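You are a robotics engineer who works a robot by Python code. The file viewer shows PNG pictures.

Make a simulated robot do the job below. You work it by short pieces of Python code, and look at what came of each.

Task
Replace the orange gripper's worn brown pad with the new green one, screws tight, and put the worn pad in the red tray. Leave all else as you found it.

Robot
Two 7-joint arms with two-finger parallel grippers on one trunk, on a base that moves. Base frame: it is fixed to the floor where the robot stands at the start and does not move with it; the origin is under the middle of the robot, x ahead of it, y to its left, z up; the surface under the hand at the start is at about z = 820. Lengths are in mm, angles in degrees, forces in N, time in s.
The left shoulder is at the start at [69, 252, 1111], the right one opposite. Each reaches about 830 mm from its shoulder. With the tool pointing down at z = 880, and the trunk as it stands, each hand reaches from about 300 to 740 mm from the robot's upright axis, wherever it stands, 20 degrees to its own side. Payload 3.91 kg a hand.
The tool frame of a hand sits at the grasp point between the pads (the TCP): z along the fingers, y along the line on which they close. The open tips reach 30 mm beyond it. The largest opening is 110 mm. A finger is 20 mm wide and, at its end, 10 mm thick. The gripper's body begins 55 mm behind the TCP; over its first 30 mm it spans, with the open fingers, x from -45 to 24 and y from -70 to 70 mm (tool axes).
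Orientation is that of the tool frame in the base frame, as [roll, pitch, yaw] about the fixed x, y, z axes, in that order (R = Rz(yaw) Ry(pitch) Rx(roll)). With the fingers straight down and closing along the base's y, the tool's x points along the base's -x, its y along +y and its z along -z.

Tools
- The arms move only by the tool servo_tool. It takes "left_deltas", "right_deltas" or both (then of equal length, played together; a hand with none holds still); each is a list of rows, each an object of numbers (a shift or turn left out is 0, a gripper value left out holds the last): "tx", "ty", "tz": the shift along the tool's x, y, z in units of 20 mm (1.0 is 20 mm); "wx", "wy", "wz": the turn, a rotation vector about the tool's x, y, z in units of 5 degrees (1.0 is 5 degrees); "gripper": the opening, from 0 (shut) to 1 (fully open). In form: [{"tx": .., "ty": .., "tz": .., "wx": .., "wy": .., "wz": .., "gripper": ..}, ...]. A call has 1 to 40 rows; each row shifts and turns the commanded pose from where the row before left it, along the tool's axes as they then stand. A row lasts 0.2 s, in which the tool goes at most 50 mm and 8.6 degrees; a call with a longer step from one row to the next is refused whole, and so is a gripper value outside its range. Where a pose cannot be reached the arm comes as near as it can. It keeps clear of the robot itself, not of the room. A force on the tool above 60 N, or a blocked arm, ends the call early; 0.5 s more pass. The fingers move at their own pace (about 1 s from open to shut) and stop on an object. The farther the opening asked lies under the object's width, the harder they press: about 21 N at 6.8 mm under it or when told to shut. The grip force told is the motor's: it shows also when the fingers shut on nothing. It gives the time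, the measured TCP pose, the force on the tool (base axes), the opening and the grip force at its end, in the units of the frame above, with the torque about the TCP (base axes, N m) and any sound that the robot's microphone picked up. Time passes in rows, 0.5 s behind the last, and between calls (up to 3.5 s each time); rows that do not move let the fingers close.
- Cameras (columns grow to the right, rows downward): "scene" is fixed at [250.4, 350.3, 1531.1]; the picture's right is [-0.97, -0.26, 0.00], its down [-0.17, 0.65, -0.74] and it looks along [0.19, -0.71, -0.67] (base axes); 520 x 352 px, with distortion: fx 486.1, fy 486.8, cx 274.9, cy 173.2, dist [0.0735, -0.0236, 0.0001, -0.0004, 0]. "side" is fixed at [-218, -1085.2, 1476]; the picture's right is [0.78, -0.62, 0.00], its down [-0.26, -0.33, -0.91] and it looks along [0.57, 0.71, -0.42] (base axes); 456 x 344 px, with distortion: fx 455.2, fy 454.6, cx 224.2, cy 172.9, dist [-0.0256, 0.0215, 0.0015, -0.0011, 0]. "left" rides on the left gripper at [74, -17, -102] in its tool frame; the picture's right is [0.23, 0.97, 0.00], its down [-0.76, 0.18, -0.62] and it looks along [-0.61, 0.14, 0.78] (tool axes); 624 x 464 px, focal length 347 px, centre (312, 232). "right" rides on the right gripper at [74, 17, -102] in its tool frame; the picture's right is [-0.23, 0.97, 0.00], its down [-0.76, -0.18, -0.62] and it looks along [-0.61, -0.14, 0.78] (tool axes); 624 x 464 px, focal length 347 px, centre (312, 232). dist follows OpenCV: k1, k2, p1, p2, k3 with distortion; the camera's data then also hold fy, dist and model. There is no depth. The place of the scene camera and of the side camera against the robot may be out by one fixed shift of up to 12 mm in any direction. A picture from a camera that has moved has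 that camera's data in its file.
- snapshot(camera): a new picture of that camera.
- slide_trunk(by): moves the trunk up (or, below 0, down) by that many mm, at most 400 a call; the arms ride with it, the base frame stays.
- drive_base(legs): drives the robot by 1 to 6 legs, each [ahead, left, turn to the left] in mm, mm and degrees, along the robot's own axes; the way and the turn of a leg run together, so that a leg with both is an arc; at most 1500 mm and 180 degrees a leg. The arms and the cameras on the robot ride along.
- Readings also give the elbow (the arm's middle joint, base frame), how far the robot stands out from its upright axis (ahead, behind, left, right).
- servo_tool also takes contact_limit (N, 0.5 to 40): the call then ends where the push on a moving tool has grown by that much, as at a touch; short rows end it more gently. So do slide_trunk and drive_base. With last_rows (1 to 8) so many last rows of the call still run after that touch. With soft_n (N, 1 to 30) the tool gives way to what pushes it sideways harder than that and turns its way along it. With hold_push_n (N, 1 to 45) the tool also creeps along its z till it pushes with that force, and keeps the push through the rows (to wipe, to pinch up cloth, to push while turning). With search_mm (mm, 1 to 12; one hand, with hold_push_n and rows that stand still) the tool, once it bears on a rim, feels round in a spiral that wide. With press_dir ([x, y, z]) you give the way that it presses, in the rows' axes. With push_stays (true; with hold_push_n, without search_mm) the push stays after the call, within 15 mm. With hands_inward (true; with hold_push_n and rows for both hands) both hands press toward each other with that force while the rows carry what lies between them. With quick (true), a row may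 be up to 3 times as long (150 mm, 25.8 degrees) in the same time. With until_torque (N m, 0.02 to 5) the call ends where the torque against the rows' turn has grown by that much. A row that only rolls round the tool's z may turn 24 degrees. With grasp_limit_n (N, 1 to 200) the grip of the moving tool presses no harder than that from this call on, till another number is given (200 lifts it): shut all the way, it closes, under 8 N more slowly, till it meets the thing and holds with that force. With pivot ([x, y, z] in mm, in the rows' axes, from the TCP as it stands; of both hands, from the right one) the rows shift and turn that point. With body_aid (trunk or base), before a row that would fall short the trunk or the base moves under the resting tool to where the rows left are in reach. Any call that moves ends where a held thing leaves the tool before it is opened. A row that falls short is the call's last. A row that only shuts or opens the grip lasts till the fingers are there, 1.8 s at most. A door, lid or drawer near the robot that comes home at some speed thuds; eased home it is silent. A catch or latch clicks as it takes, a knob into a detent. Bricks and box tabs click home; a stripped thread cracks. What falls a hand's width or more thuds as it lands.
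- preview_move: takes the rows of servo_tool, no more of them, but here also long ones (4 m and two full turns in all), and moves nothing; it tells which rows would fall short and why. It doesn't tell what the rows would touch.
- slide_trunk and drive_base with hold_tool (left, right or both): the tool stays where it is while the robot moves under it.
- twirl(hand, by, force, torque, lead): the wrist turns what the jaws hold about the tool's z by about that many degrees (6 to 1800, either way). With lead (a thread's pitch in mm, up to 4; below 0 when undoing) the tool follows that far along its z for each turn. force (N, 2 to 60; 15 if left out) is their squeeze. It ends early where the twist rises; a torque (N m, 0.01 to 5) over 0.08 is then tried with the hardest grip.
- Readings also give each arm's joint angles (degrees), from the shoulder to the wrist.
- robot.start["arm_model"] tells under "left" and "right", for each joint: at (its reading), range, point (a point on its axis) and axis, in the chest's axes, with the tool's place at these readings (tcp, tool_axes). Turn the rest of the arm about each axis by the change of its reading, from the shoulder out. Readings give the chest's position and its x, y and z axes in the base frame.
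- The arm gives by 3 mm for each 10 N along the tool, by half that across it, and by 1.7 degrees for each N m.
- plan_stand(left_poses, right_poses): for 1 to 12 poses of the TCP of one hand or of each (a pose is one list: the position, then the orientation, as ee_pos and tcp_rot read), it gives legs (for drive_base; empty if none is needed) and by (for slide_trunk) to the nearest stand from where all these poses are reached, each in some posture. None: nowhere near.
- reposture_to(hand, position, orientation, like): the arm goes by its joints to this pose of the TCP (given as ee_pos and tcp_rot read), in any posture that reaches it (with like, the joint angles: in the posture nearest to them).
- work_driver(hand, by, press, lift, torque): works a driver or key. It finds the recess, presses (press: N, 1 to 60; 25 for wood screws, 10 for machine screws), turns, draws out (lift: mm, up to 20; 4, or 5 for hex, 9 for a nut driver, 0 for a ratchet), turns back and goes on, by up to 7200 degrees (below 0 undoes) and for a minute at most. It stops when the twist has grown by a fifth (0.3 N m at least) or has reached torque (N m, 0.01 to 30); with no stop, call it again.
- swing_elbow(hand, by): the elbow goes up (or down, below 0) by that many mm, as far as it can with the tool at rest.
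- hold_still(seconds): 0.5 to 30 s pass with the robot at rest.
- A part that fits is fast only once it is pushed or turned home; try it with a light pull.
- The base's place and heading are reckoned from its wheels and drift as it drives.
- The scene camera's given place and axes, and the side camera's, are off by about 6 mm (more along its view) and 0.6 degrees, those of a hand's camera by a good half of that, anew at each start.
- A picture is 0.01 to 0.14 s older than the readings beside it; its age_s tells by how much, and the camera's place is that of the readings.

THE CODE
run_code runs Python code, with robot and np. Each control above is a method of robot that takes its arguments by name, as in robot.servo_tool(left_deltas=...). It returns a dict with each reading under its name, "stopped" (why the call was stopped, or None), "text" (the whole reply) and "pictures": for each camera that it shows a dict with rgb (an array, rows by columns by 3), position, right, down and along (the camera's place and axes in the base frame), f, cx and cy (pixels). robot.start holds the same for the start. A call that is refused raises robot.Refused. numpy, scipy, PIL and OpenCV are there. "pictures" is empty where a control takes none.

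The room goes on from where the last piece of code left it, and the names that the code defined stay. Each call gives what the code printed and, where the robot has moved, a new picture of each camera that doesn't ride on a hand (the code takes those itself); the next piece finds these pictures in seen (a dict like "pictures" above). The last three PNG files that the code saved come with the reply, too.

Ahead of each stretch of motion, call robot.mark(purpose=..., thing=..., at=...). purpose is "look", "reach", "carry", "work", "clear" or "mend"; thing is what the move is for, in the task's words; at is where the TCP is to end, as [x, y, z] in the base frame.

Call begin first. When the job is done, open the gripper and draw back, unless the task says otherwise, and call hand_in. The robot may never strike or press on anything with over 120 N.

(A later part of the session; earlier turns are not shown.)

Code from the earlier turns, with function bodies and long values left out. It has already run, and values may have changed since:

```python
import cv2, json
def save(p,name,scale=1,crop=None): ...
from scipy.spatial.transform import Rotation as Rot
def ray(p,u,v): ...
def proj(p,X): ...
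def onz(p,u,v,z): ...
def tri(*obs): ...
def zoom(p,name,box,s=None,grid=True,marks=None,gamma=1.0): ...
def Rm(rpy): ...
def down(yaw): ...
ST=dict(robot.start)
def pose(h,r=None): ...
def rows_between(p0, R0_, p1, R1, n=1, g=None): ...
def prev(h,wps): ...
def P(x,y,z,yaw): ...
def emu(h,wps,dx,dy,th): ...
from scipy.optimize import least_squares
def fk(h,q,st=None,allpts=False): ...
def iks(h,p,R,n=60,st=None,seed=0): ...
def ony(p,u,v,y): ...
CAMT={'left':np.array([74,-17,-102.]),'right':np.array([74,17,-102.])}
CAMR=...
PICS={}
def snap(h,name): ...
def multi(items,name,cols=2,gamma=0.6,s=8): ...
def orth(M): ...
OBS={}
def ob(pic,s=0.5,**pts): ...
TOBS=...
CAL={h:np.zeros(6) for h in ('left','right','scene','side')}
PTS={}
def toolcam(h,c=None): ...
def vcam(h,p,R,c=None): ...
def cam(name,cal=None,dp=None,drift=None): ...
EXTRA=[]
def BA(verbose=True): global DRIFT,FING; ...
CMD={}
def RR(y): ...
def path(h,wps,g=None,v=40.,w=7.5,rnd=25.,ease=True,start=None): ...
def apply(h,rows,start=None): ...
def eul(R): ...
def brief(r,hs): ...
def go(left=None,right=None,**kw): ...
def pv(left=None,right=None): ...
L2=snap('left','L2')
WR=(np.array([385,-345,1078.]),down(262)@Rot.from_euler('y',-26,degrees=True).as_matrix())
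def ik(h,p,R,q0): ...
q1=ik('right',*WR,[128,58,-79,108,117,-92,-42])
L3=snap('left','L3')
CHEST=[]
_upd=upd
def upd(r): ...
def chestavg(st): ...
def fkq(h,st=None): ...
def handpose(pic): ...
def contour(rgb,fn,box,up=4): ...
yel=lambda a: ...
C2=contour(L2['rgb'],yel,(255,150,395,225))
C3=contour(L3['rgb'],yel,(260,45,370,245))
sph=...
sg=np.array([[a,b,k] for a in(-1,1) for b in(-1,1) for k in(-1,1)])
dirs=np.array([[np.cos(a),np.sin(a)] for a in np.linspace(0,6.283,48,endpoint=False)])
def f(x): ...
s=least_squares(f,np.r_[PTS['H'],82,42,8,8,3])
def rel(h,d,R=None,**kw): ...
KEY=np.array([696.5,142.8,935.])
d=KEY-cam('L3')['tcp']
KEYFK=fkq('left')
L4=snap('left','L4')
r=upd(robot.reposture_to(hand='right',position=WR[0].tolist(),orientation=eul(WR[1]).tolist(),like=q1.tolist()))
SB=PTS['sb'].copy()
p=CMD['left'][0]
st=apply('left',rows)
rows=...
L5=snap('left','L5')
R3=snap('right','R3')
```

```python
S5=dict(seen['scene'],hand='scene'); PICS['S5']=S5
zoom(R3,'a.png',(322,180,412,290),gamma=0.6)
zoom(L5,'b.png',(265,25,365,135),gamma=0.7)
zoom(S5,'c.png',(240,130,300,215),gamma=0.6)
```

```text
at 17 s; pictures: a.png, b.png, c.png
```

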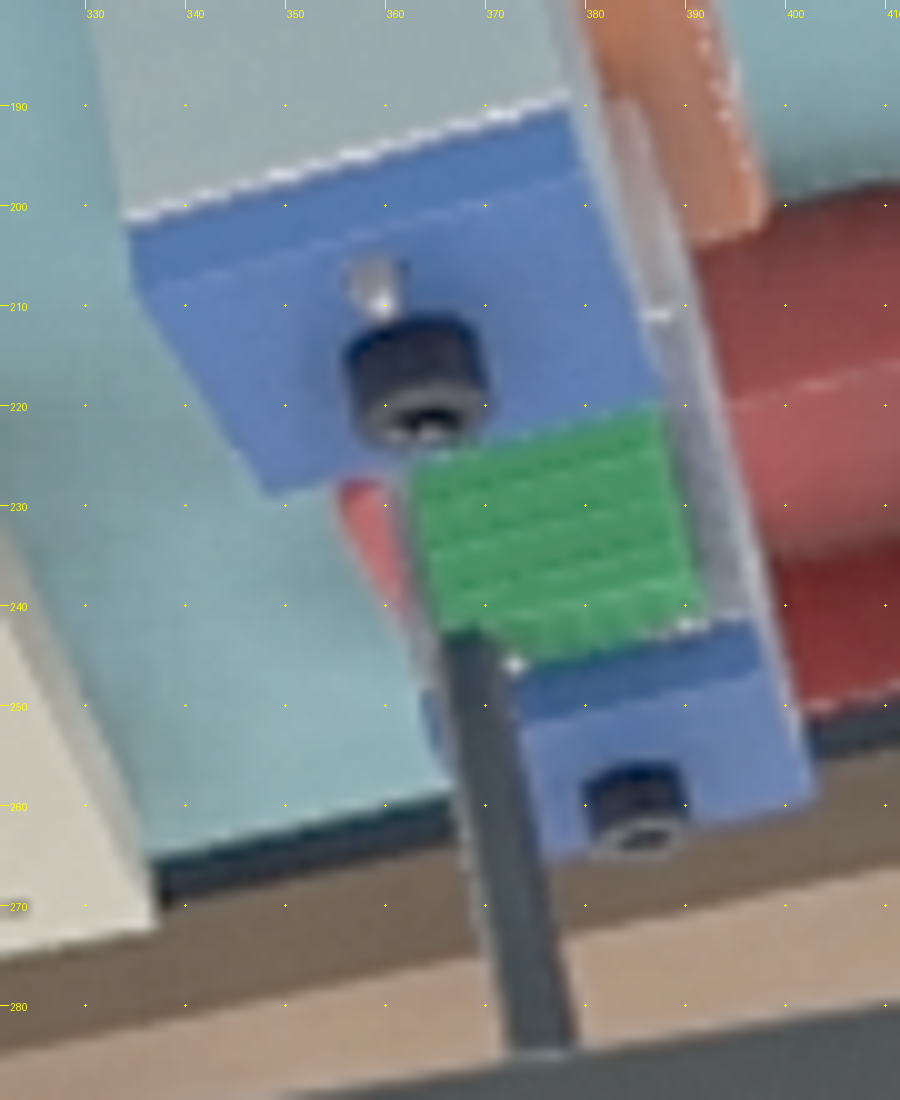

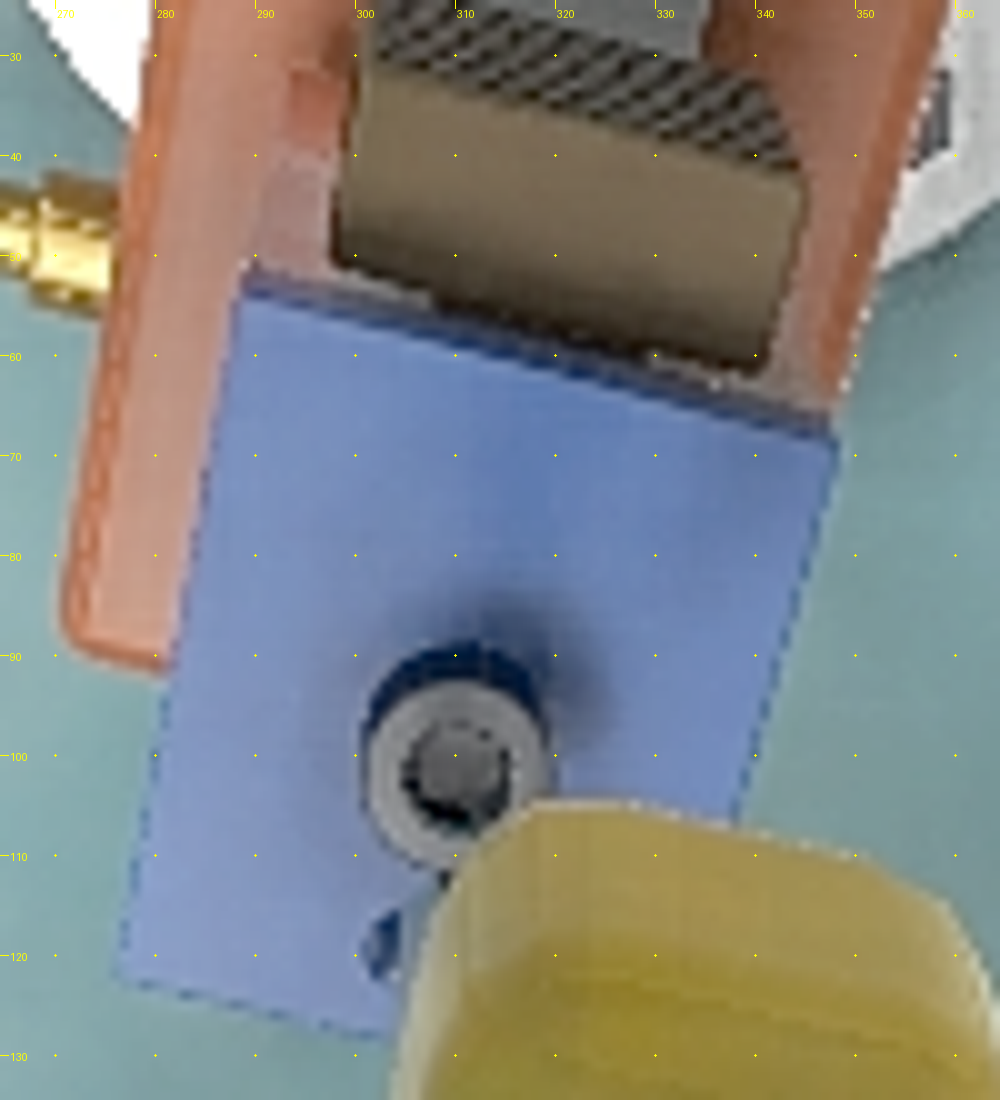

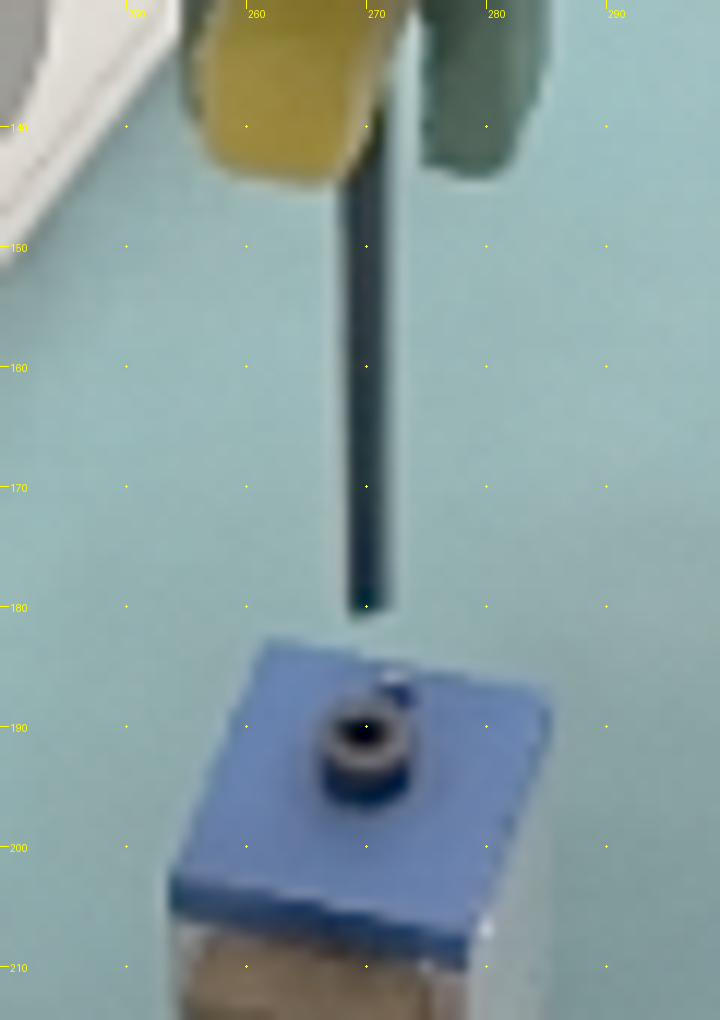

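```python
ob('L5',b4=(288.2,54),b3=(348.5,68.6),b1=(276,122.6),sb=(310,102.2),pb4=(300.8,31),pb3=(344.8,42))
ob('R3',b1=(380,196.7),b2=(335.7,209),b3=(348.5,229.2),sb=(364,221.3),sg=(385.5,263),g4=(403,259.3),g1=(397.7,246.5),tip=(368.6,243.3),c1=(378.2,190),c2=(334.2,202.3),k1=(316.3,230.3),k2=(221.5,251),k3=(337.3,272.3))
for k in('k1','k2'): del OBS[('R3',k)]
ob('S5',0.5,tip=(270.2,179.6),sb=(269.7,190.7))
ob('L5',1.5,tip=(311.7,114.5))
EXTRA.append(lambda p:np.r_[p['c1'][:2]-p['b1'][:2],p['c2'][:2]-p['b2'][:2]]/0.3 if 'c1' in p else 0)
for k in('c1','c2'): del OBS[('R3',k)]
BA()
c=cam('L5'); print('tcp',c['tcp'],eul(c['R']),'tip in tool',c['R'].T@(PTS['tip']-c['tcp']))
print(ony(cam('R3'),378.2,190,PTS['b1'][1]),ony(cam('R3'),334.2,202.3,PTS['b2'][1]))
```

```text
D0 {}
L0 {}
L1 {'b3': [1.0, -0.2]}
L2 {}
L3 {}
L5 {'pb3': [0.0, 1.0], 'tip': [-2.2, 0.8]}
R0 {'b1': [-0.0, 1.2], 'g1': [1.3, 0.6]}
R1 {}
R3 {}
S0 {}
S5 {}
left [[0.2, 0.4], [-0.4, -0.2], [0.2, -0.1], [-0.1, 0.7], [0.4, 0.1], [-0.5, -0.0], [0.0, -0.3]] [[0.0, 0.3], [-0.1, -0.0], [0.0, -0.1], [0.3, -0.3]]
right [[0.0, -0.2], [0.1, 0.2], [-0.2, -0.2], [0.1, -0.1]] [[0.1, -0.4], [-0.0, 0.1], [-0.1, 0.1], [0.1, 0.2]]
cost 36.192290036223895 drift [ 0.4   0.12 -0.28] fing [ 19.32  29.91   1.19  22.98 -63.65  25.15  45.83]
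left [ 1.88  0.4   1.91 -0.    0.08  0.03]
right [-2.31 -1.48  2.75  0.02  0.33  0.27]
scene [ 0.45  4.48 -2.67  0.18 -0.04 -0.74]
side [-2.24  0.23 -9.05 -0.17 -0.18 -0.01]
H [696.7 143.1 934.2]; b1 [ 372.9 -190.9  986.3]; b2 [ 412.4 -190.8  986.4]; b3 [ 412.6 -145.4  986.3]; b4 [ 373.2 -145.3  986.4]; g1 [373.7 -68.7 986.2]; g2 [413.2 -68.4 986.3]; g3 [413.3 -23.  986.3]; g4 [374.  -22.7 986.3]; k1 [522.7 121.7 849.8]; k2 [719.8  94.7 849.8]; k3 [553.7 354.8 849.8]; k4 [753.8 331.7 849.8]; key [696.4 142.9 849.7]; n_bl [675.6 292.4 849.8]; n_bl2 [686.5 291.1 849.8]; pb3 [ 407.3 -133.   977.7]; pb4 [ 378.6 -132.6  977.5]; sb [ 392.8 -169.2  994. ]; sg [393.6 -44.7 993.6]; tip [ 392.7 -169.8 1016.4]; 
tcp [ 392.92559836 -170.19290204 1126.93583985] [179.99203964   0.21900319  89.9361667 ] tip in tool [  0.82339426  -0.2555236  110.54982505]
[ 373.03072141 -190.91667357  979.50999977] [ 412.48311555 -190.77143499  979.44224944]
at 17 s; pictures: none, as the robot has not moved
```

```python
TIP=np.array([0.7,-0.2,110.5])
SB=PTS['sb'].copy()
robot.mark(purpose='work',thing='screw of the worn brown pad',at=[SB[0],SB[1],SB[2]+110.5])
go(left=rel('left',[0,0.7,-16.4],v=12))
r=upd(robot.work_driver(hand='left',by=-2880,press=10,lift=5)); print(r['text'])
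CMD['left']=fkq('left'); print(CMD['left'][0],eul(CMD['left'][1]),'tip',CMD['left'][0]+CMD['left'][1]@TIP)
R4=snap('right','R4'); L6=snap('left','L6')
zoom(R4,'a.png',(322,180,412,290),gamma=0.6); zoom(L6,'b.png',(230,20,400,190),gamma=0.7)
```

```text
t 17.8 stopped: None {"left joints allow a turn about the tool's z of": [180.0, -120.0]}
  left ee [393.0, -168.4, 1111.9] [-179.9, 0.2, 89.9] cmd [ 392.6 -168.3 1111.6] [180.   0.  90.] fk [ 392.3 -169.5 1110.7] 
    F [-0.1, 0.5, -1.3] T [-0.02, 0.0, 0.01] gap 17.5 grip 20.7 q [145.1, 3.4, -87.5, 86.3, 115.9, -95.2, 9.9] chest [49.3, -14.3, 1120.0]
time_s: 80.1
left_ee_pos: [392.7, -168.5, 1109.7]
left_tcp_rot: [-179.7, 0.4, -170.1]
left_contact_force: [0.2, 0.3, -0.4]
left_ft_torque: [0.01, 0.02, 0.0]
left_finger_gap: 17.5
left_gripper_force: 21.0
left_joint angles: [151.6, 3.2, -95.5, 86.7, 122.4, -88.7, 106.7]
left_elbow: [399.0, 140.6, 1290.4]
right_ee_pos: [385.3, -345.0, 1078.3]
right_tcp_rot: [179.8, 26.0, -98.3]
right_contact_force: [0.9, 0.7, -0.5]
right_ft_torque: [0.04, -0.01, 0.01]
right_finger_gap: 109.9
right_gripper_force: 0.0
right_joint angles: [130.1, 58.6, -80.4, 106.6, 120.3, -88.2, -44.3]
right_elbow: [115.7, -569.3, 1154.5]
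trunk travel left (down, up): [-375.0, 139.0]
robot x, y, heading: [2.8, 1.3, -14.8]
stands out: [536.0, 299.0, 314.0, 592.0]
chest position: [48.8, -13.2, 1122.4]
chest axes: [[0.8449, -0.2302, -0.4828], [0.2629, 0.9648, 0.0], [0.4658, -0.1269, 0.8757]]
turned: -868.0
[ 392.42865767 -169.23664446 1108.82605104] [-179.7239375     0.29248384 -170.10571312] tip [ 392.42048513 -169.98084923  998.32635449]
at 80 s; pictures: scene, side, a.png, b.png
```

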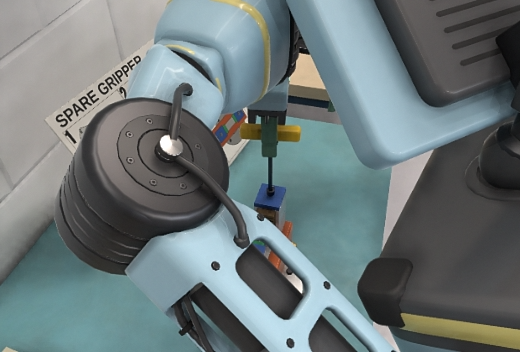

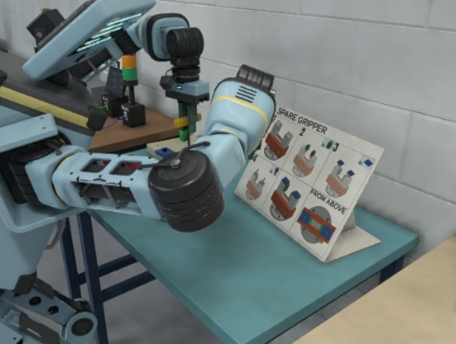

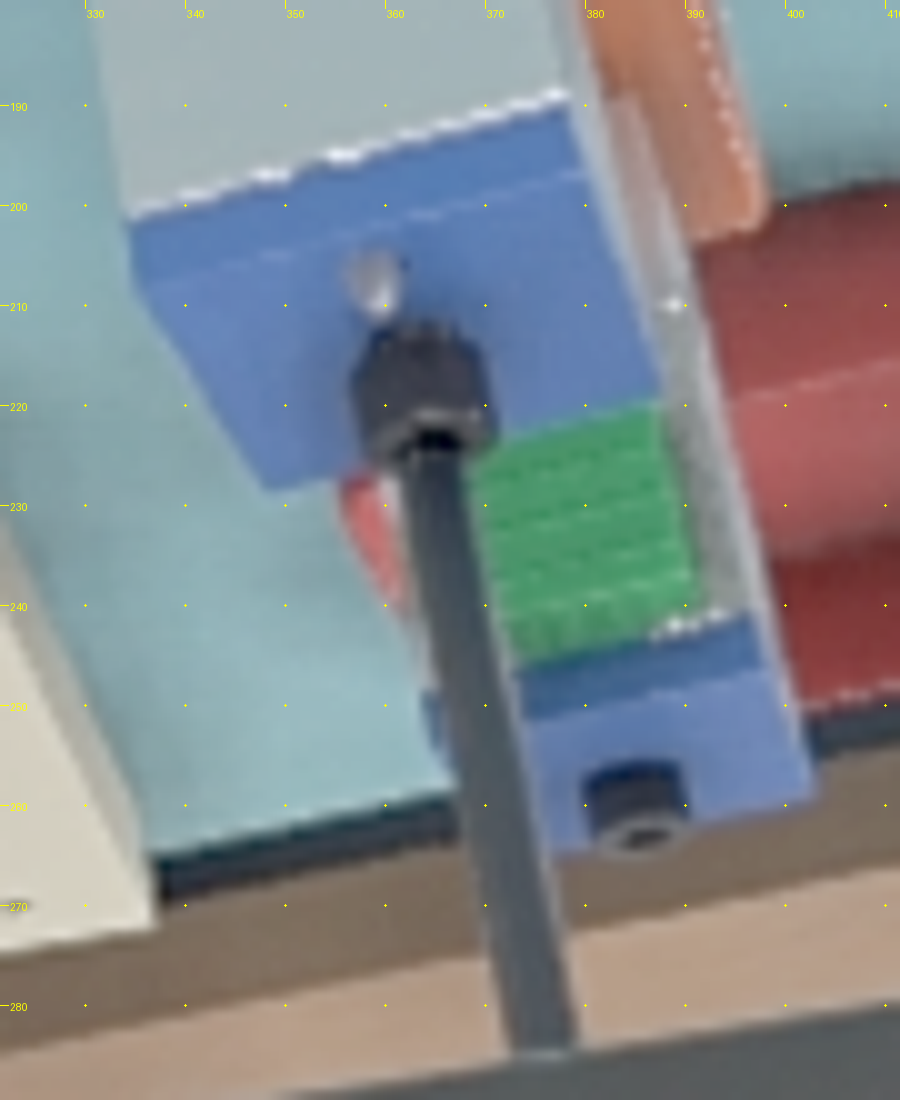

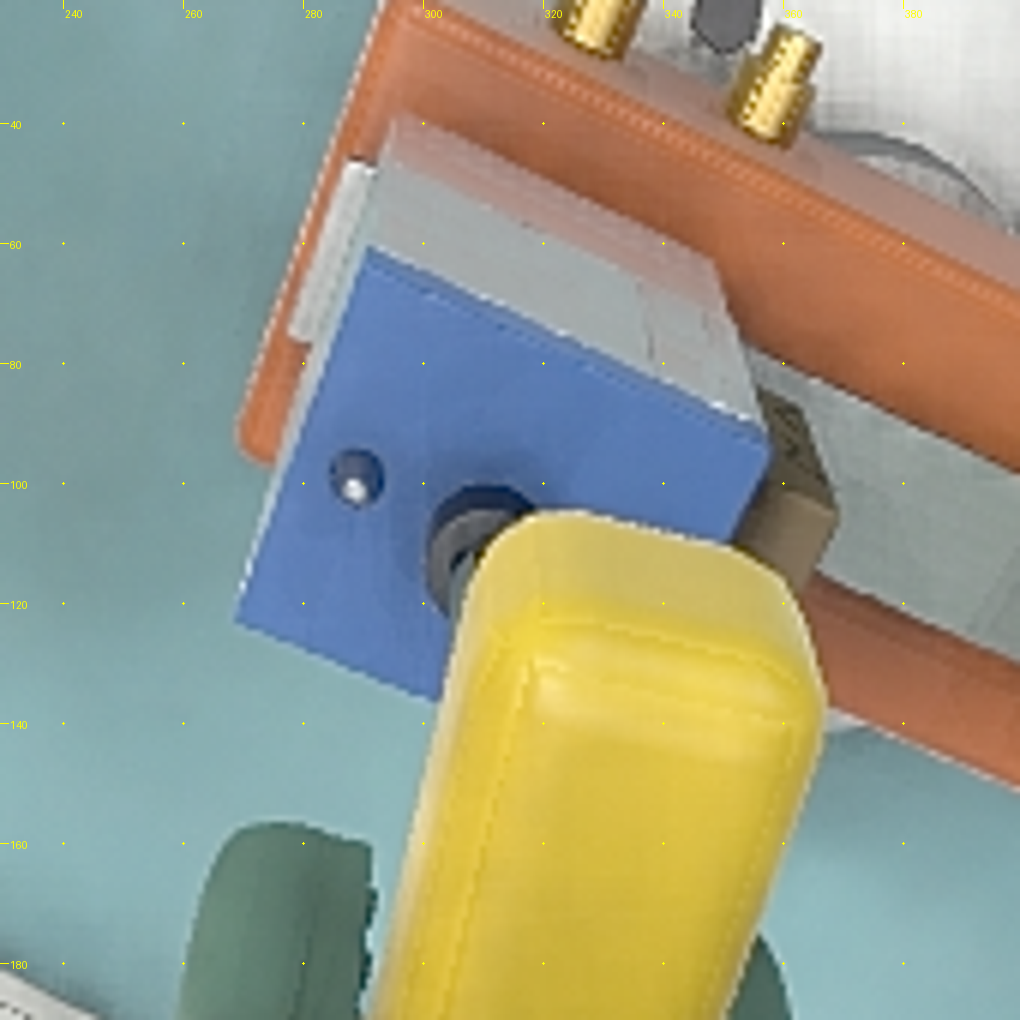

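```python
def headz(pic,uv):
    c=cam(pic); o,d=ray(c,*uv); t=((SB[:2]-o[:2])@d[:2])/(d[:2]@d[:2]); return (o+t*d).round(1)
print(headz('R3',(364,221.3)),headz('R4',(364.7,223.3)))
def recentre(z,yaw):
    R=down(yaw); p=np.array([SB[0],SB[1],z])-R@TIP
    return go(left=path('left',[(p,R)],v=10,w=8.3))
recentre(1002,70)
r=upd(robot.work_driver(hand='left',by=-2880,press=10,lift=5)); brief(r,['left'])
CMD['left']=fkq('left'); print(CMD['left'][0],eul(CMD['left'][1]),'tip',CMD['left'][0]+CMD['left'][1]@TIP)
R5=snap('right','R5'); L7=snap('left','L7')
zoom(R5,'a.png',(322,180,412,290),gamma=0.6); zoom(L7,'b.png',(230,20,400,190),gamma=0.7)
```

```text
[ 392.9 -169.2  994.1] [ 392.2 -169.1  995.5]
t 83.8 stopped: None {"left joints allow a turn about the tool's z of": [160.0, -180.0]}
  left ee [392.1, -169.5, 1113.4] [179.9, -0.2, 69.6] cmd [ 392.7 -169.9 1112.5] [180.   0.  70.] fk [ 391.7 -168.5 1114.3] 
    F [0.2, -0.6, -0.1] T [-0.03, -0.01, 0.0] gap 17.5 grip 21.0 q [139.3, 2.5, -80.4, 86.0, 109.9, -101.5, -8.0] chest [48.9, -13.2, 1122.6]
t 143.0 stopped: None {'turned': -271.0}
  left ee [392.7, -169.2, 1113.6] [-179.6, 0.4, -142.3] cmd [ 392.7 -169.9 1112.5] [180.   0.  70.] fk [ 392.  -168.2 1112.6] 
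    F [0.0, 0.7, -1.2] T [-0.01, 0.04, 0.01] gap 17.5 grip 20.6 q [153.2, 2.9, -97.9, 86.8, 124.3, -87.0, 133.5] chest [49.1, -12.9, 1124.9]
[ 391.81892523 -168.44979903 1109.80574333] [-179.75902217    0.33897546 -142.25856104] tip [ 392.18881753 -169.00324959  999.30554551]
at 143 s; pictures: scene, side, a.png, b.png
```

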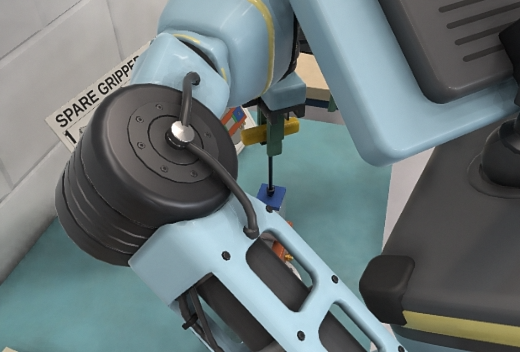

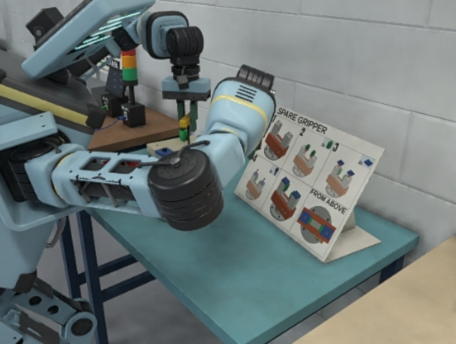

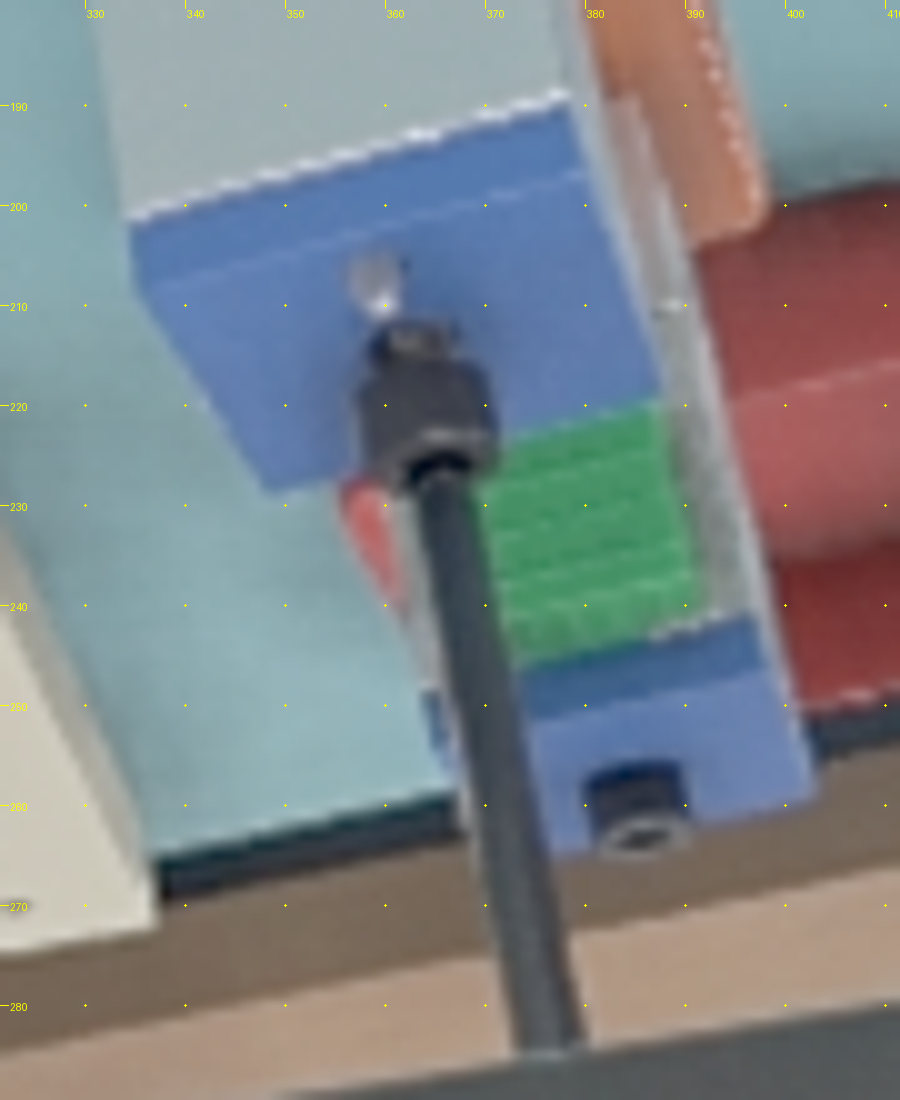

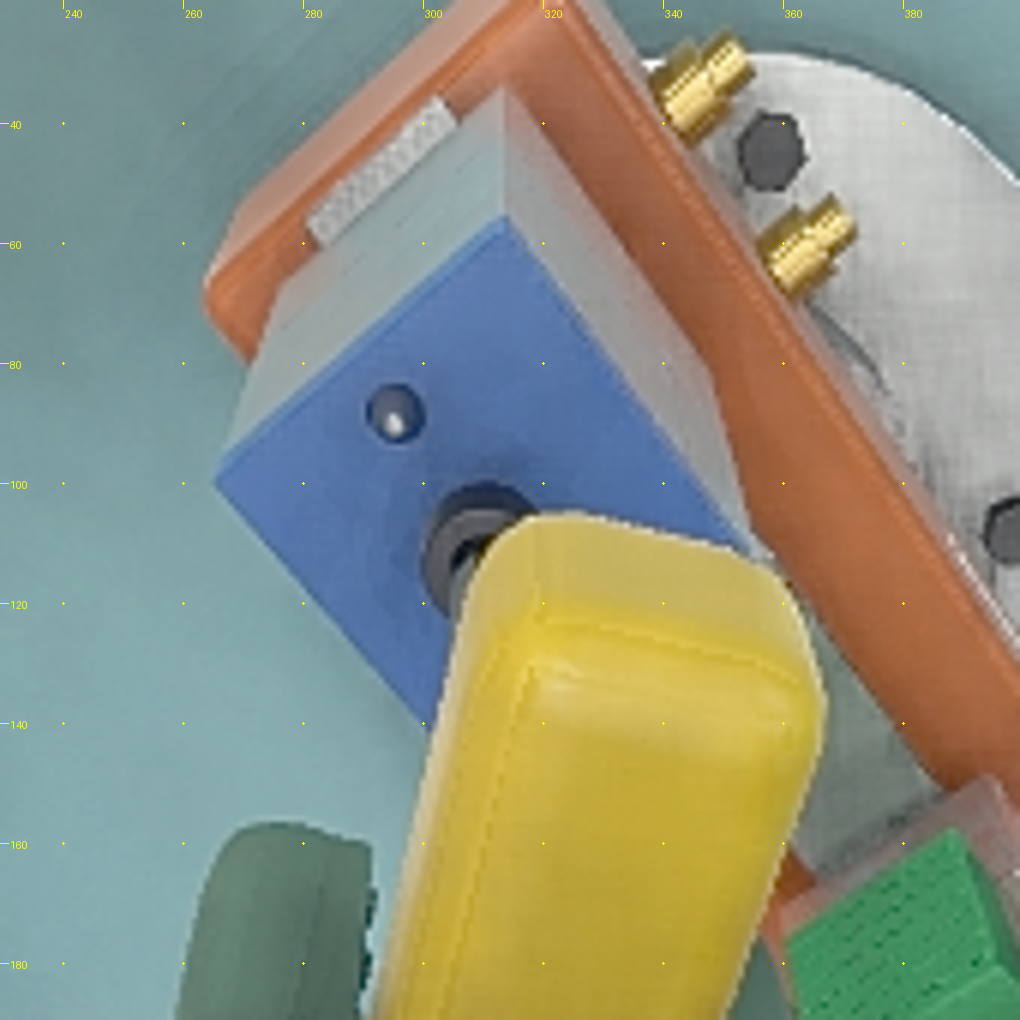

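```python
print(r['text'][-300:])
def chestavg(st):
    cp=np.array(st['chest position']); L=[c for c in CHEST if abs(c[0][2]-cp[2])<1.3]
    if not L: return st
    L2_=[c for c in CHEST if abs(c[0][2]-cp[2])<12]
    p=np.mean([c[0] for c in L],0); p[1]=np.mean([c[0][1] for c in L2_])
    return {'chest position':p,'chest axes':orth(np.mean([c[1] for c in L],0))}
print([c[0] for c in CHEST])
multi([(R3,(348,200,382,240)),(R4,(348,200,382,240)),(R5,(348,200,382,240))],'a.png',cols=3,s=14,gamma=0.5)
print(headz('R5',(365.2,225.7)),cam('R5')['tcp'],cam('R4')['tcp'],cam('R3')['tcp'])
```

```text
elbow: [118.1, -570.9, 1157.5]
trunk travel left (down, up): [-380.0, 135.0]
robot x, y, heading: [2.8, 1.3, -14.8]
stands out: [536.0, 298.0, 314.0, 592.0]
chest position: [49.1, -12.9, 1124.9]
chest axes: [[0.8472, -0.2308, -0.4785], [0.2629, 0.9648, 0.0], [0.4617, -0.1258, 0.8781]]
turned: -271.0
[[49.9, -12.6, 1119.9], [49.6, -12.9, 1119.9], [50.5, -13.9, 1120.7], [50.5, -13.9, 1120.7], [50.1, -14.4, 1119.4], [49.3, -14.1, 1120.0], [49.3, -14.3, 1120.0], [48.8, -13.2, 1122.4], [48.9, -13.2, 1122.6], [49.1, -12.9, 1124.9]]
[ 392.4 -169.2  999.5] [ 385.29871816 -345.37078917 1078.13979021] [ 385.26090558 -345.25122812 1076.68512449] [ 385.66694482 -345.15334721 1077.21332696]
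at 143 s; pictures: a.png
```

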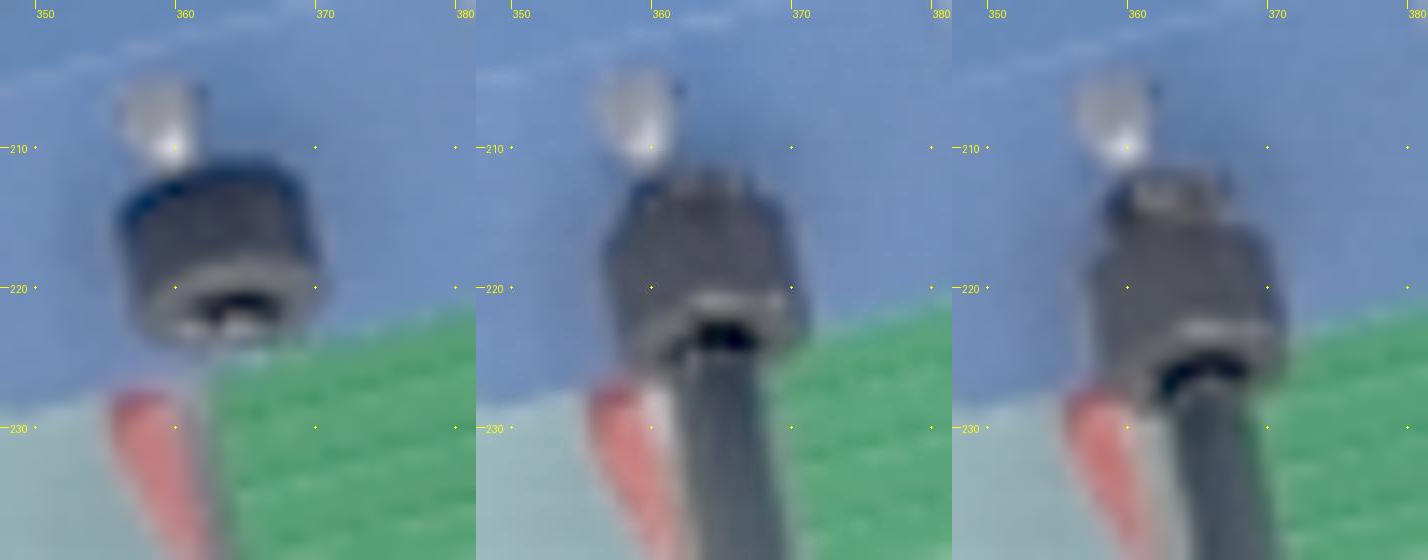

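```python
for p in PICS.values():
    if p is R4 or p is R5 or p is L6 or p is L7: p.pop('hp',None)
CMD['left']=fkq('left'); print(CMD['left'][0])
recentre(1004.5,98)
r=upd(robot.work_driver(hand='left',by=-2880,press=10,lift=5)); brief(r,['left'])
CMD['left']=fkq('left'); print(CMD['left'][0],eul(CMD['left'][1]),'tip',CMD['left'][0]+CMD['left'][1]@TIP)
R6=snap('right','R6'); L8=snap('left','L8')
multi([(R4,(348,200,382,240)),(R5,(348,200,382,240)),(R6,(348,200,382,240))],'a.png',cols=3,s=14,gamma=0.5); zoom(L8,'b.png',(230,20,400,190),gamma=0.7)
```

```text
[ 392.02611054 -168.89882974 1112.59143058]
t 146.6 stopped: None {"left joints allow a turn about the tool's z of": [190.0, -160.0]}
  left ee [393.5, -168.2, 1114.9] [-179.8, 0.0, 98.1] cmd [ 393.  -169.9 1115. ] [180.   0.  98.] fk [ 393.9 -168.5 1115.6] 
    F [0.3, -0.4, 1.2] T [0.0, 0.02, 0.01] gap 17.5 grip 20.8 q [140.4, 2.9, -82.3, 85.7, 111.6, -99.7, 19.6] chest [49.2, -12.9, 1124.4]
t 204.0 stopped: None {'turned': -456.0}
  left ee [391.2, -167.6, 1113.1] [-179.8, 0.3, -158.7] cmd [ 393.  -169.9 1115. ] [180.   0.  98.] fk [ 392.3 -167.6 1114.7] 
    F [-0.2, -0.9, -0.6] T [0.0, 0.03, -0.02] gap 17.5 grip 20.9 q [151.1, 3.3, -94.7, 86.5, 122.0, -89.6, 118.3] chest [49.4, -12.9, 1123.7]
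[ 391.96132222 -168.14983907 1114.98316901] [-179.75547201    0.31180617 -158.68370189] tip [ 392.1132991  -168.81072099 1004.48304691]
at 204 s; pictures: scene, side, a.png, b.png
```

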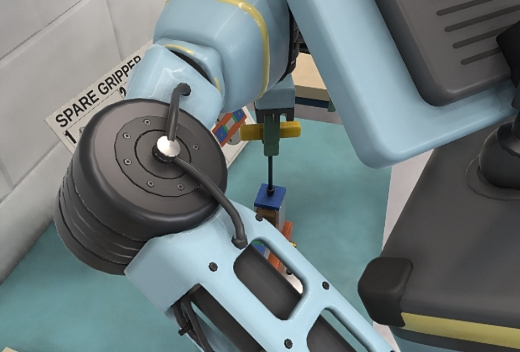

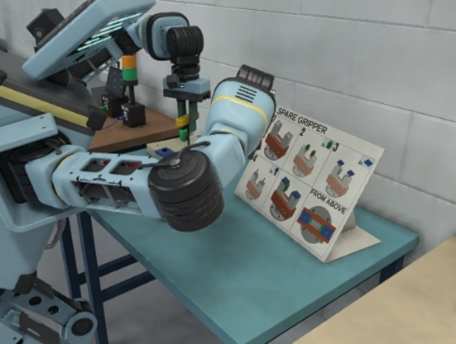

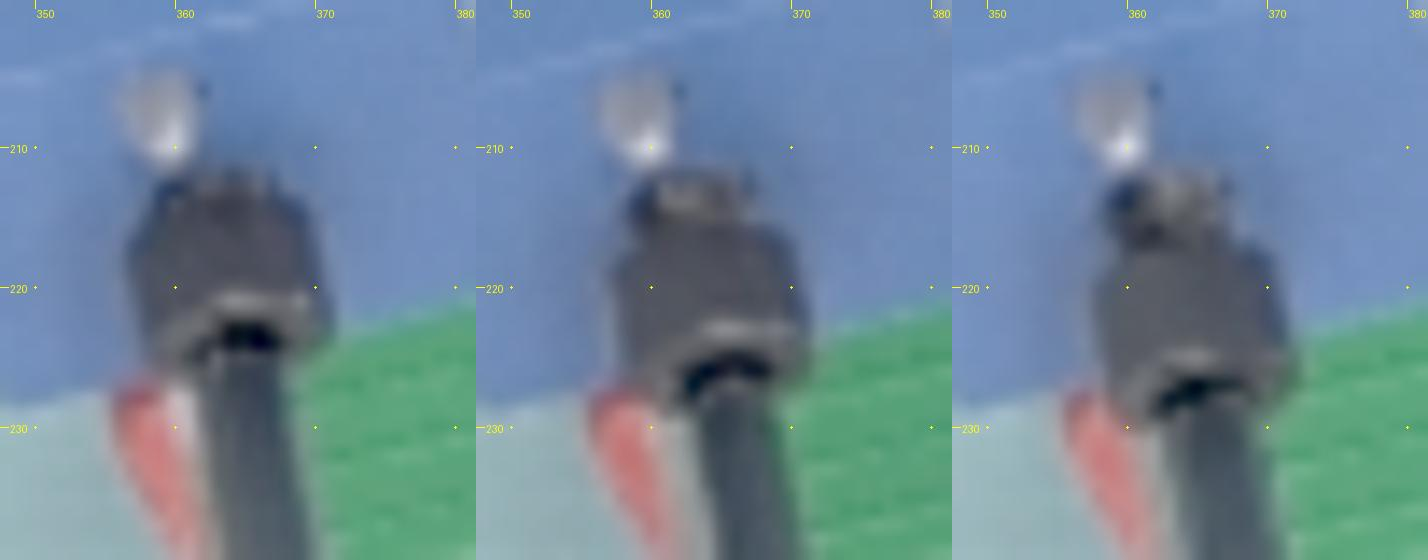

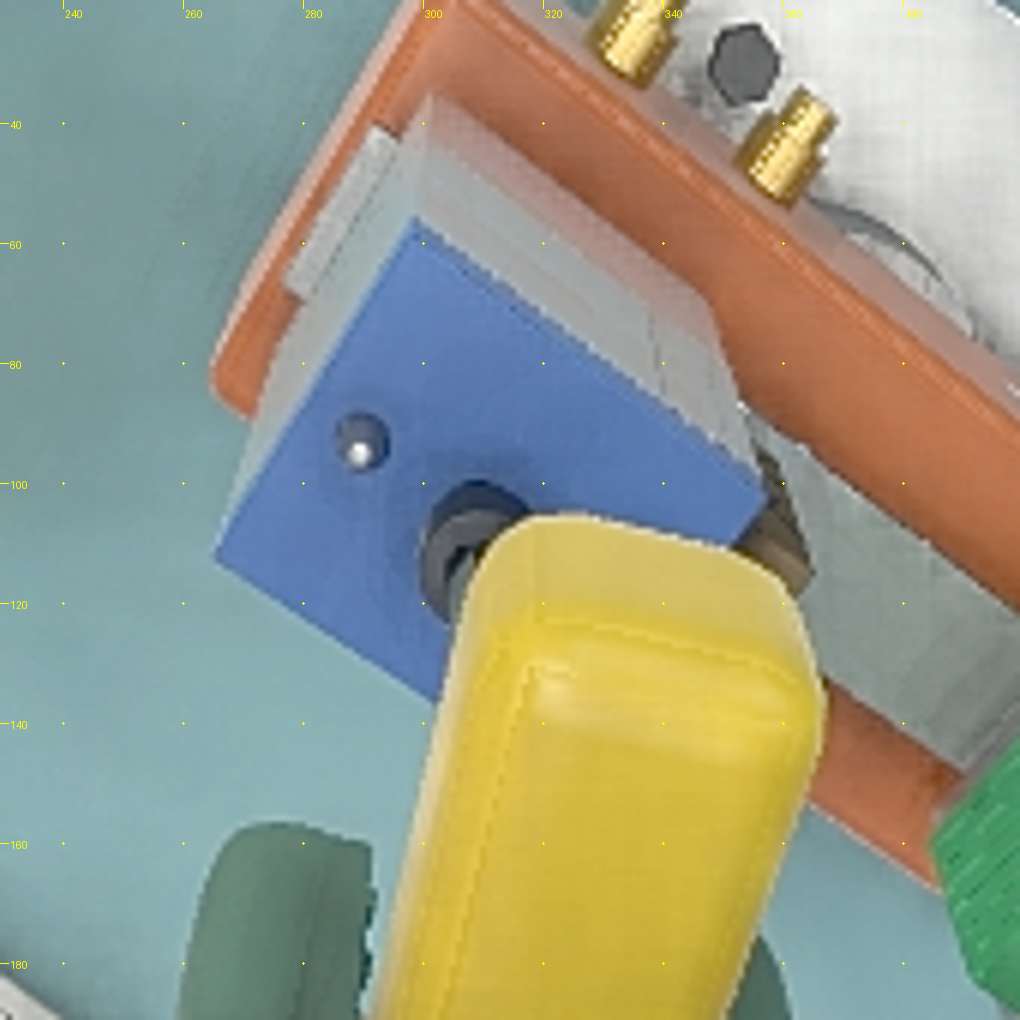

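```python
def rollrows(deg,step=23.9):
    n=int(np.ceil(abs(deg)/step)); return [{'wz':-deg/n/5}]*n   # deg>0: anticlockwise from above
def shift(pa,pb,box):
    x0,y0,x1,y1=box; up=8
    g=lambda p,b:cv2.resize(p['rgb'][b[1]:b[3],b[0]:b[2]].astype(np.float32),None,fx=up,fy=up,interpolation=cv2.INTER_CUBIC)
    m=cv2.matchTemplate(g(pb,(x0-8,y0-8,x1+8,y1+8)),g(pa,box),cv2.TM_CCOEFF_NORMED); _,v,_,l=cv2.minMaxLoc(m)
    return np.array(l)/up-8,round(v,2)
print('tip now',CMD['left'][0]+CMD['left'][1]@TIP)
yaw=201.3
R=down(yaw); p=np.array([392.5,-168.9,1005])-R@TIP
rows=path('left',[(p,R)],ease=False)+rollrows(-240)
pv(left=rows+[{'tz':.3}]+rollrows(284))
go(left=rows)
print('tip',fkq('left')[0]+fkq('left')[1]@TIP)
r=go(left=[{'tz':0.}]*5,hold_push_n=4)
print('tip',fkq('left')[0]+fkq('left')[1]@TIP)
R7=snap('right','R7')
multi([(R6,(348,200,382,240)),(R7,(348,200,382,240))],'a.png',cols=2,s=14,gamma=0.5)
```

```text
tip now [ 392.1132991  -168.81072099 1004.48304691]
preview: every row is in reach
t 206.8 stopped: None {"left joints allow a turn about the tool's z of": [60.0, -180.0]}
  left ee [392.7, -169.5, 1114.4] [-179.7, 0.2, -38.5] cmd [ 393.1 -168.5 1115.5] [180.   -0.  -38.7] fk [ 392.5 -168.3 1115.8] 
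    F [0.0, -0.2, -0.9] T [0.0, 0.03, -0.01] gap 17.5 grip 21.1 q [139.5, 2.4, -80.7, 85.6, 110.3, -101.5, -116.3] chest [49.2, -12.9, 1123.6]
tip [ 393.15256126 -168.31094976 1005.11558042]
t 208.1 stopped: None {"left joints allow a turn about the tool's z of": [60.0, -200.0]}
  left ee [392.7, -168.4, 1106.6] [-179.8, 0.2, -38.3] cmd [ 393.1 -168.5 1115.5] [180.   -0.  -38.7] fk [ 393.2 -168.5 1108.5] 
    F [0.1, -0.1, 1.7] T [0.04, 0.04, -0.02] gap 17.5 grip 21.3 q [138.7, 2.6, -81.0, 86.3, 109.7, -100.9, -115.8] chest [49.4, -12.9, 1123.7]
tip [ 393.52178797 -168.62780854  998.179752  ]
at 208 s; pictures: scene, side, a.png
```

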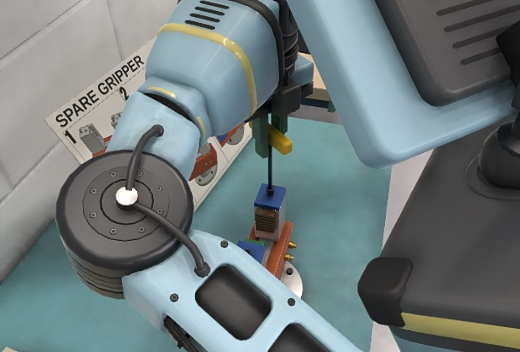

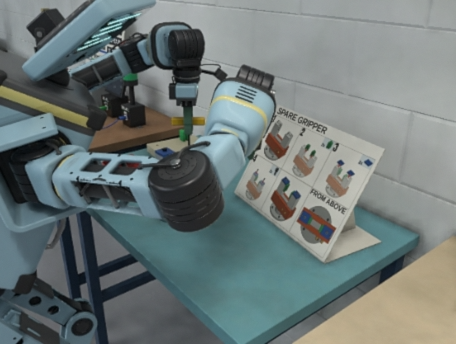

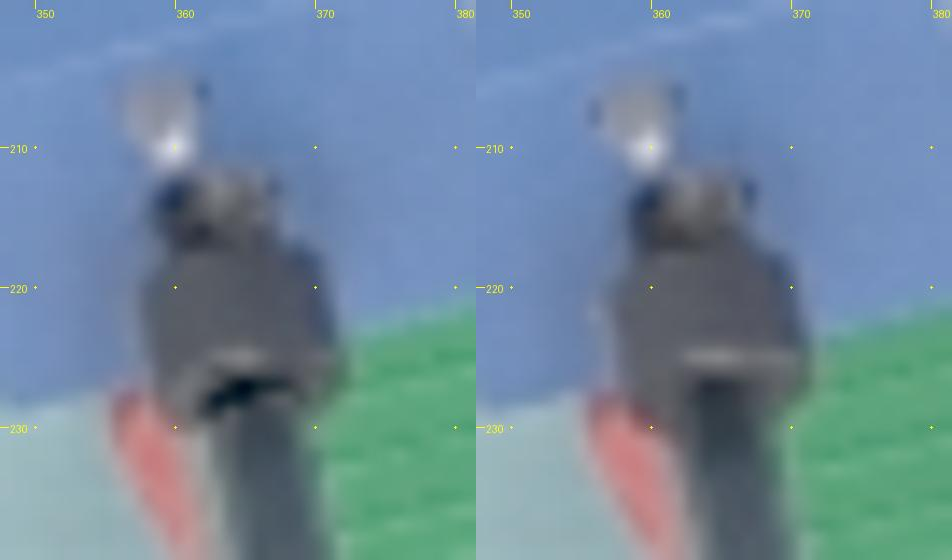

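```python
def tip():
    p,R=fkq('left'); return (p+R@TIP).round(1)
r=go(left=rollrows(284),hold_push_n=4); print(tip())
R8=snap('right','R8')
print(shift(R7,R8,(356,217,373,227)),shift(R7,R8,(333,197,356,212)))
multi([(R7,(348,200,382,240)),(R8,(348,200,382,240))],'a.png',cols=2,s=14,gamma=0.5)
```

```text
t 211.9 stopped: None {"left joints allow a turn about the tool's z of": [340.0, -10.0]}
  left ee [393.3, -168.2, 1107.2] [179.9, -0.2, -114.4] cmd [ 393.1 -168.5 1115.5] [-180.     0.  -114.7] fk [ 392.6 -168.  1108.6] 
    F [-0.7, -0.6, 3.0] T [0.01, 0.0, -0.02] gap 17.5 grip 20.5 q [159.6, 1.7, -106.0, 86.8, 132.3, -81.0, 156.5] chest [49.2, -12.9, 1123.7]
[ 392.2 -169.5  998.3]
(array([-0.125,  0.   ]), 0.99) (array([0., 0.]), 0.99)
at 212 s; pictures: scene, side, a.png
```

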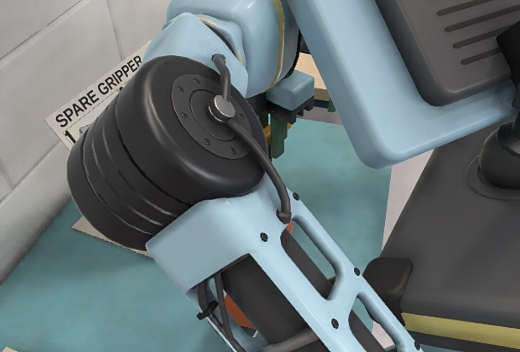

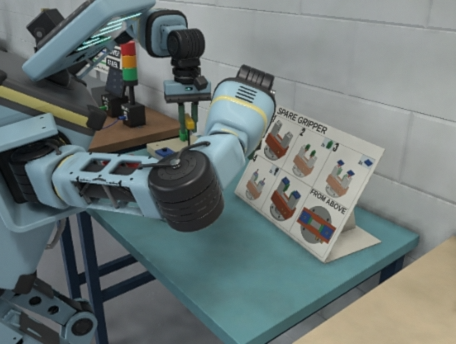

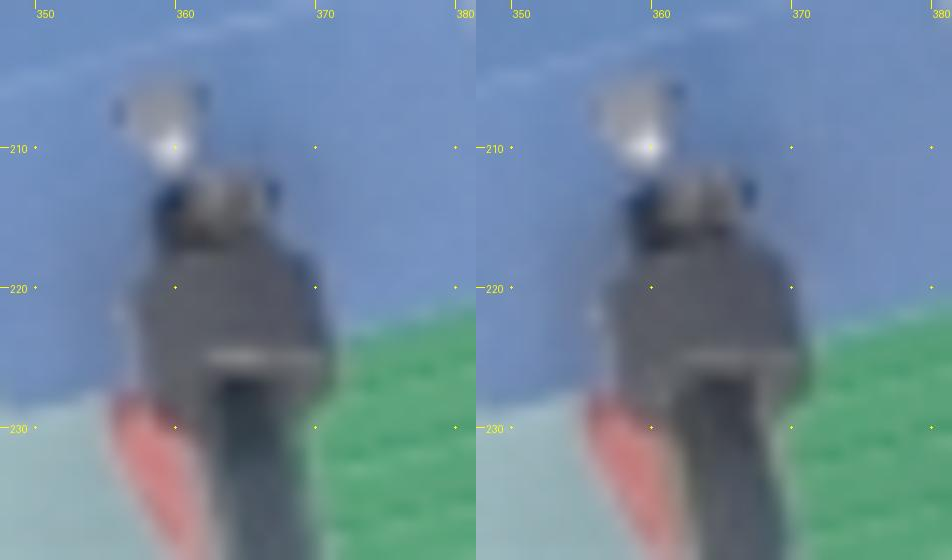

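```python
p,R=fkq('left'); CMD['left']=(p,R); print(p,eul(R))
rowsL=path('left',[(p+[0,0,10],R)],v=10,ease=False); st=apply('left',rowsL)
rowsL+=path('left',[(p+[0,0,30],R),([520,-40,1135],180),([680,125,1030],100),([697.0,143.0,975],82)],start=st,w=8.2,rnd=15)
CAPG=np.array([392.8,-168.1,1011.6]); CAPY=269.65
CMD['right']=fkq('right'); print(CMD['right'][0],eul(CMD['right'][1]))
rowsR=[{'tx':0.}]*12+path('right',[(CAPG+[0,-25,48],CAPY),(CAPG+[0,0,33],CAPY)],g=64,v=25)
print(len(rowsL),len(rowsR))
n=len(rowsL); rowsR=rowsR+[{'tx':0.}]*(n-len(rowsR))
pv(left=rowsL,right=rowsR)
for k in range(0,n,3): print(k,apply('left',rowsL[:k])[0].round(),apply('right',rowsR[:k])[0].round())
```

```text
[ 392.58268785 -168.41469428 1108.75431533] [ 179.94457008   -0.23526728 -114.44132914]
[ 384.88670483 -344.71064969 1079.77234204] [179.8528175   26.14726777 -98.28681494]
23 21
preview: every row is in reach
0 [ 393. -168. 1109.] [ 385. -345. 1080.]
3 [ 408. -153. 1138.] [ 385. -345. 1080.]
6 [ 454. -106. 1137.] [ 385. -345. 1080.]
9 [ 501.  -59. 1136.] [ 385. -345. 1080.]
12 [ 548.  -11. 1116.] [ 385. -345. 1080.]
15 [ 596.   39. 1085.] [ 388. -288. 1072.]
18 [ 644.   88. 1054.] [ 391. -221. 1063.]
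21 [ 686.  131. 1012.] [ 393. -168. 1045.]
at 212 s; pictures: scene, side
```

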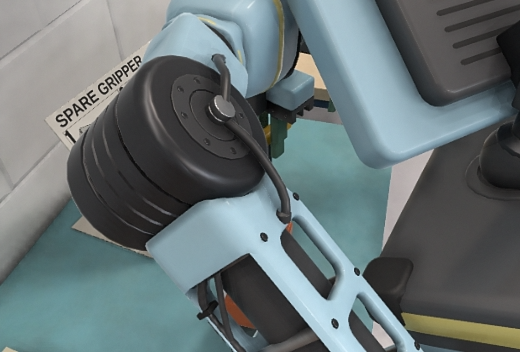

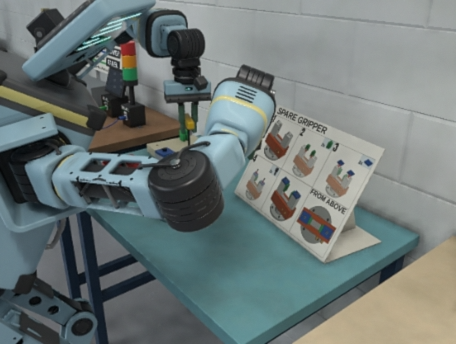

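```python
robot.mark(purpose='carry',thing='hex key',at=[697,143,975])
go(left=rowsL,right=rowsR)
L9=snap('left','L9'); R9=snap('right','R9')
print(cam('L9')['tcp'],eul(cam('L9')['R']),cam('R9')['tcp'],eul(cam('R9')['R']))
zoom(L9,'a.png',(260,70,380,190),gamma=0.8,marks=proj(cam('L9'),[PTS['key'],PTS['k2']]))
zoom(R9,'b.png',(200,80,430,280),gamma=0.7,marks=proj(cam('R9'),[PTS[k] for k in('b1','b2','b3','b4','g1','g2','g3','g4','sg')]))
```

```text
t 217.3 stopped: None {"left joints allow a turn about the tool's z of": [110.0, -230.0], "right joints allow a turn about the tool's z of": [210.0, -150.0]}
  left ee [699.0, 141.7, 972.9] [179.8, -0.4, 82.2] cmd [697. 143. 975.] [180.   0.  82.] fk [699.4 142.9 975.1] 
    F [0.8, 0.4, -1.3] T [0.02, 0.01, 0.0] gap 17.5 grip 20.9 q [126.3, 37.4, -94.8, 64.0, 95.2, -92.4, -56.3] chest [49.2, -12.8, 1124.2]
  right ee [392.2, -169.0, 1041.7] [-179.8, -0.3, -90.2] cmd [ 392.8 -168.1 1044.6] [-180.    -0.   -90.4] fk [ 392.3 -168.7 1044.4] 
    F [-0.9, -0.4, -0.2] T [-0.02, -0.01, 0.02] gap 64.4 grip 0.0 q [136.5, 24.5, -88.9, 109.2, 107.8, -92.8, -19.8] chest [49.2, -12.8, 1124.2]
[699.64476486 142.42900505 974.92857776] [179.79970077  -0.2642706   82.05704708] [ 392.28920386 -169.08444129 1043.8408143 ] [-179.8262903    -0.29586085  -90.17038366]
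at 217 s; pictures: scene, side, a.png, b.png
```

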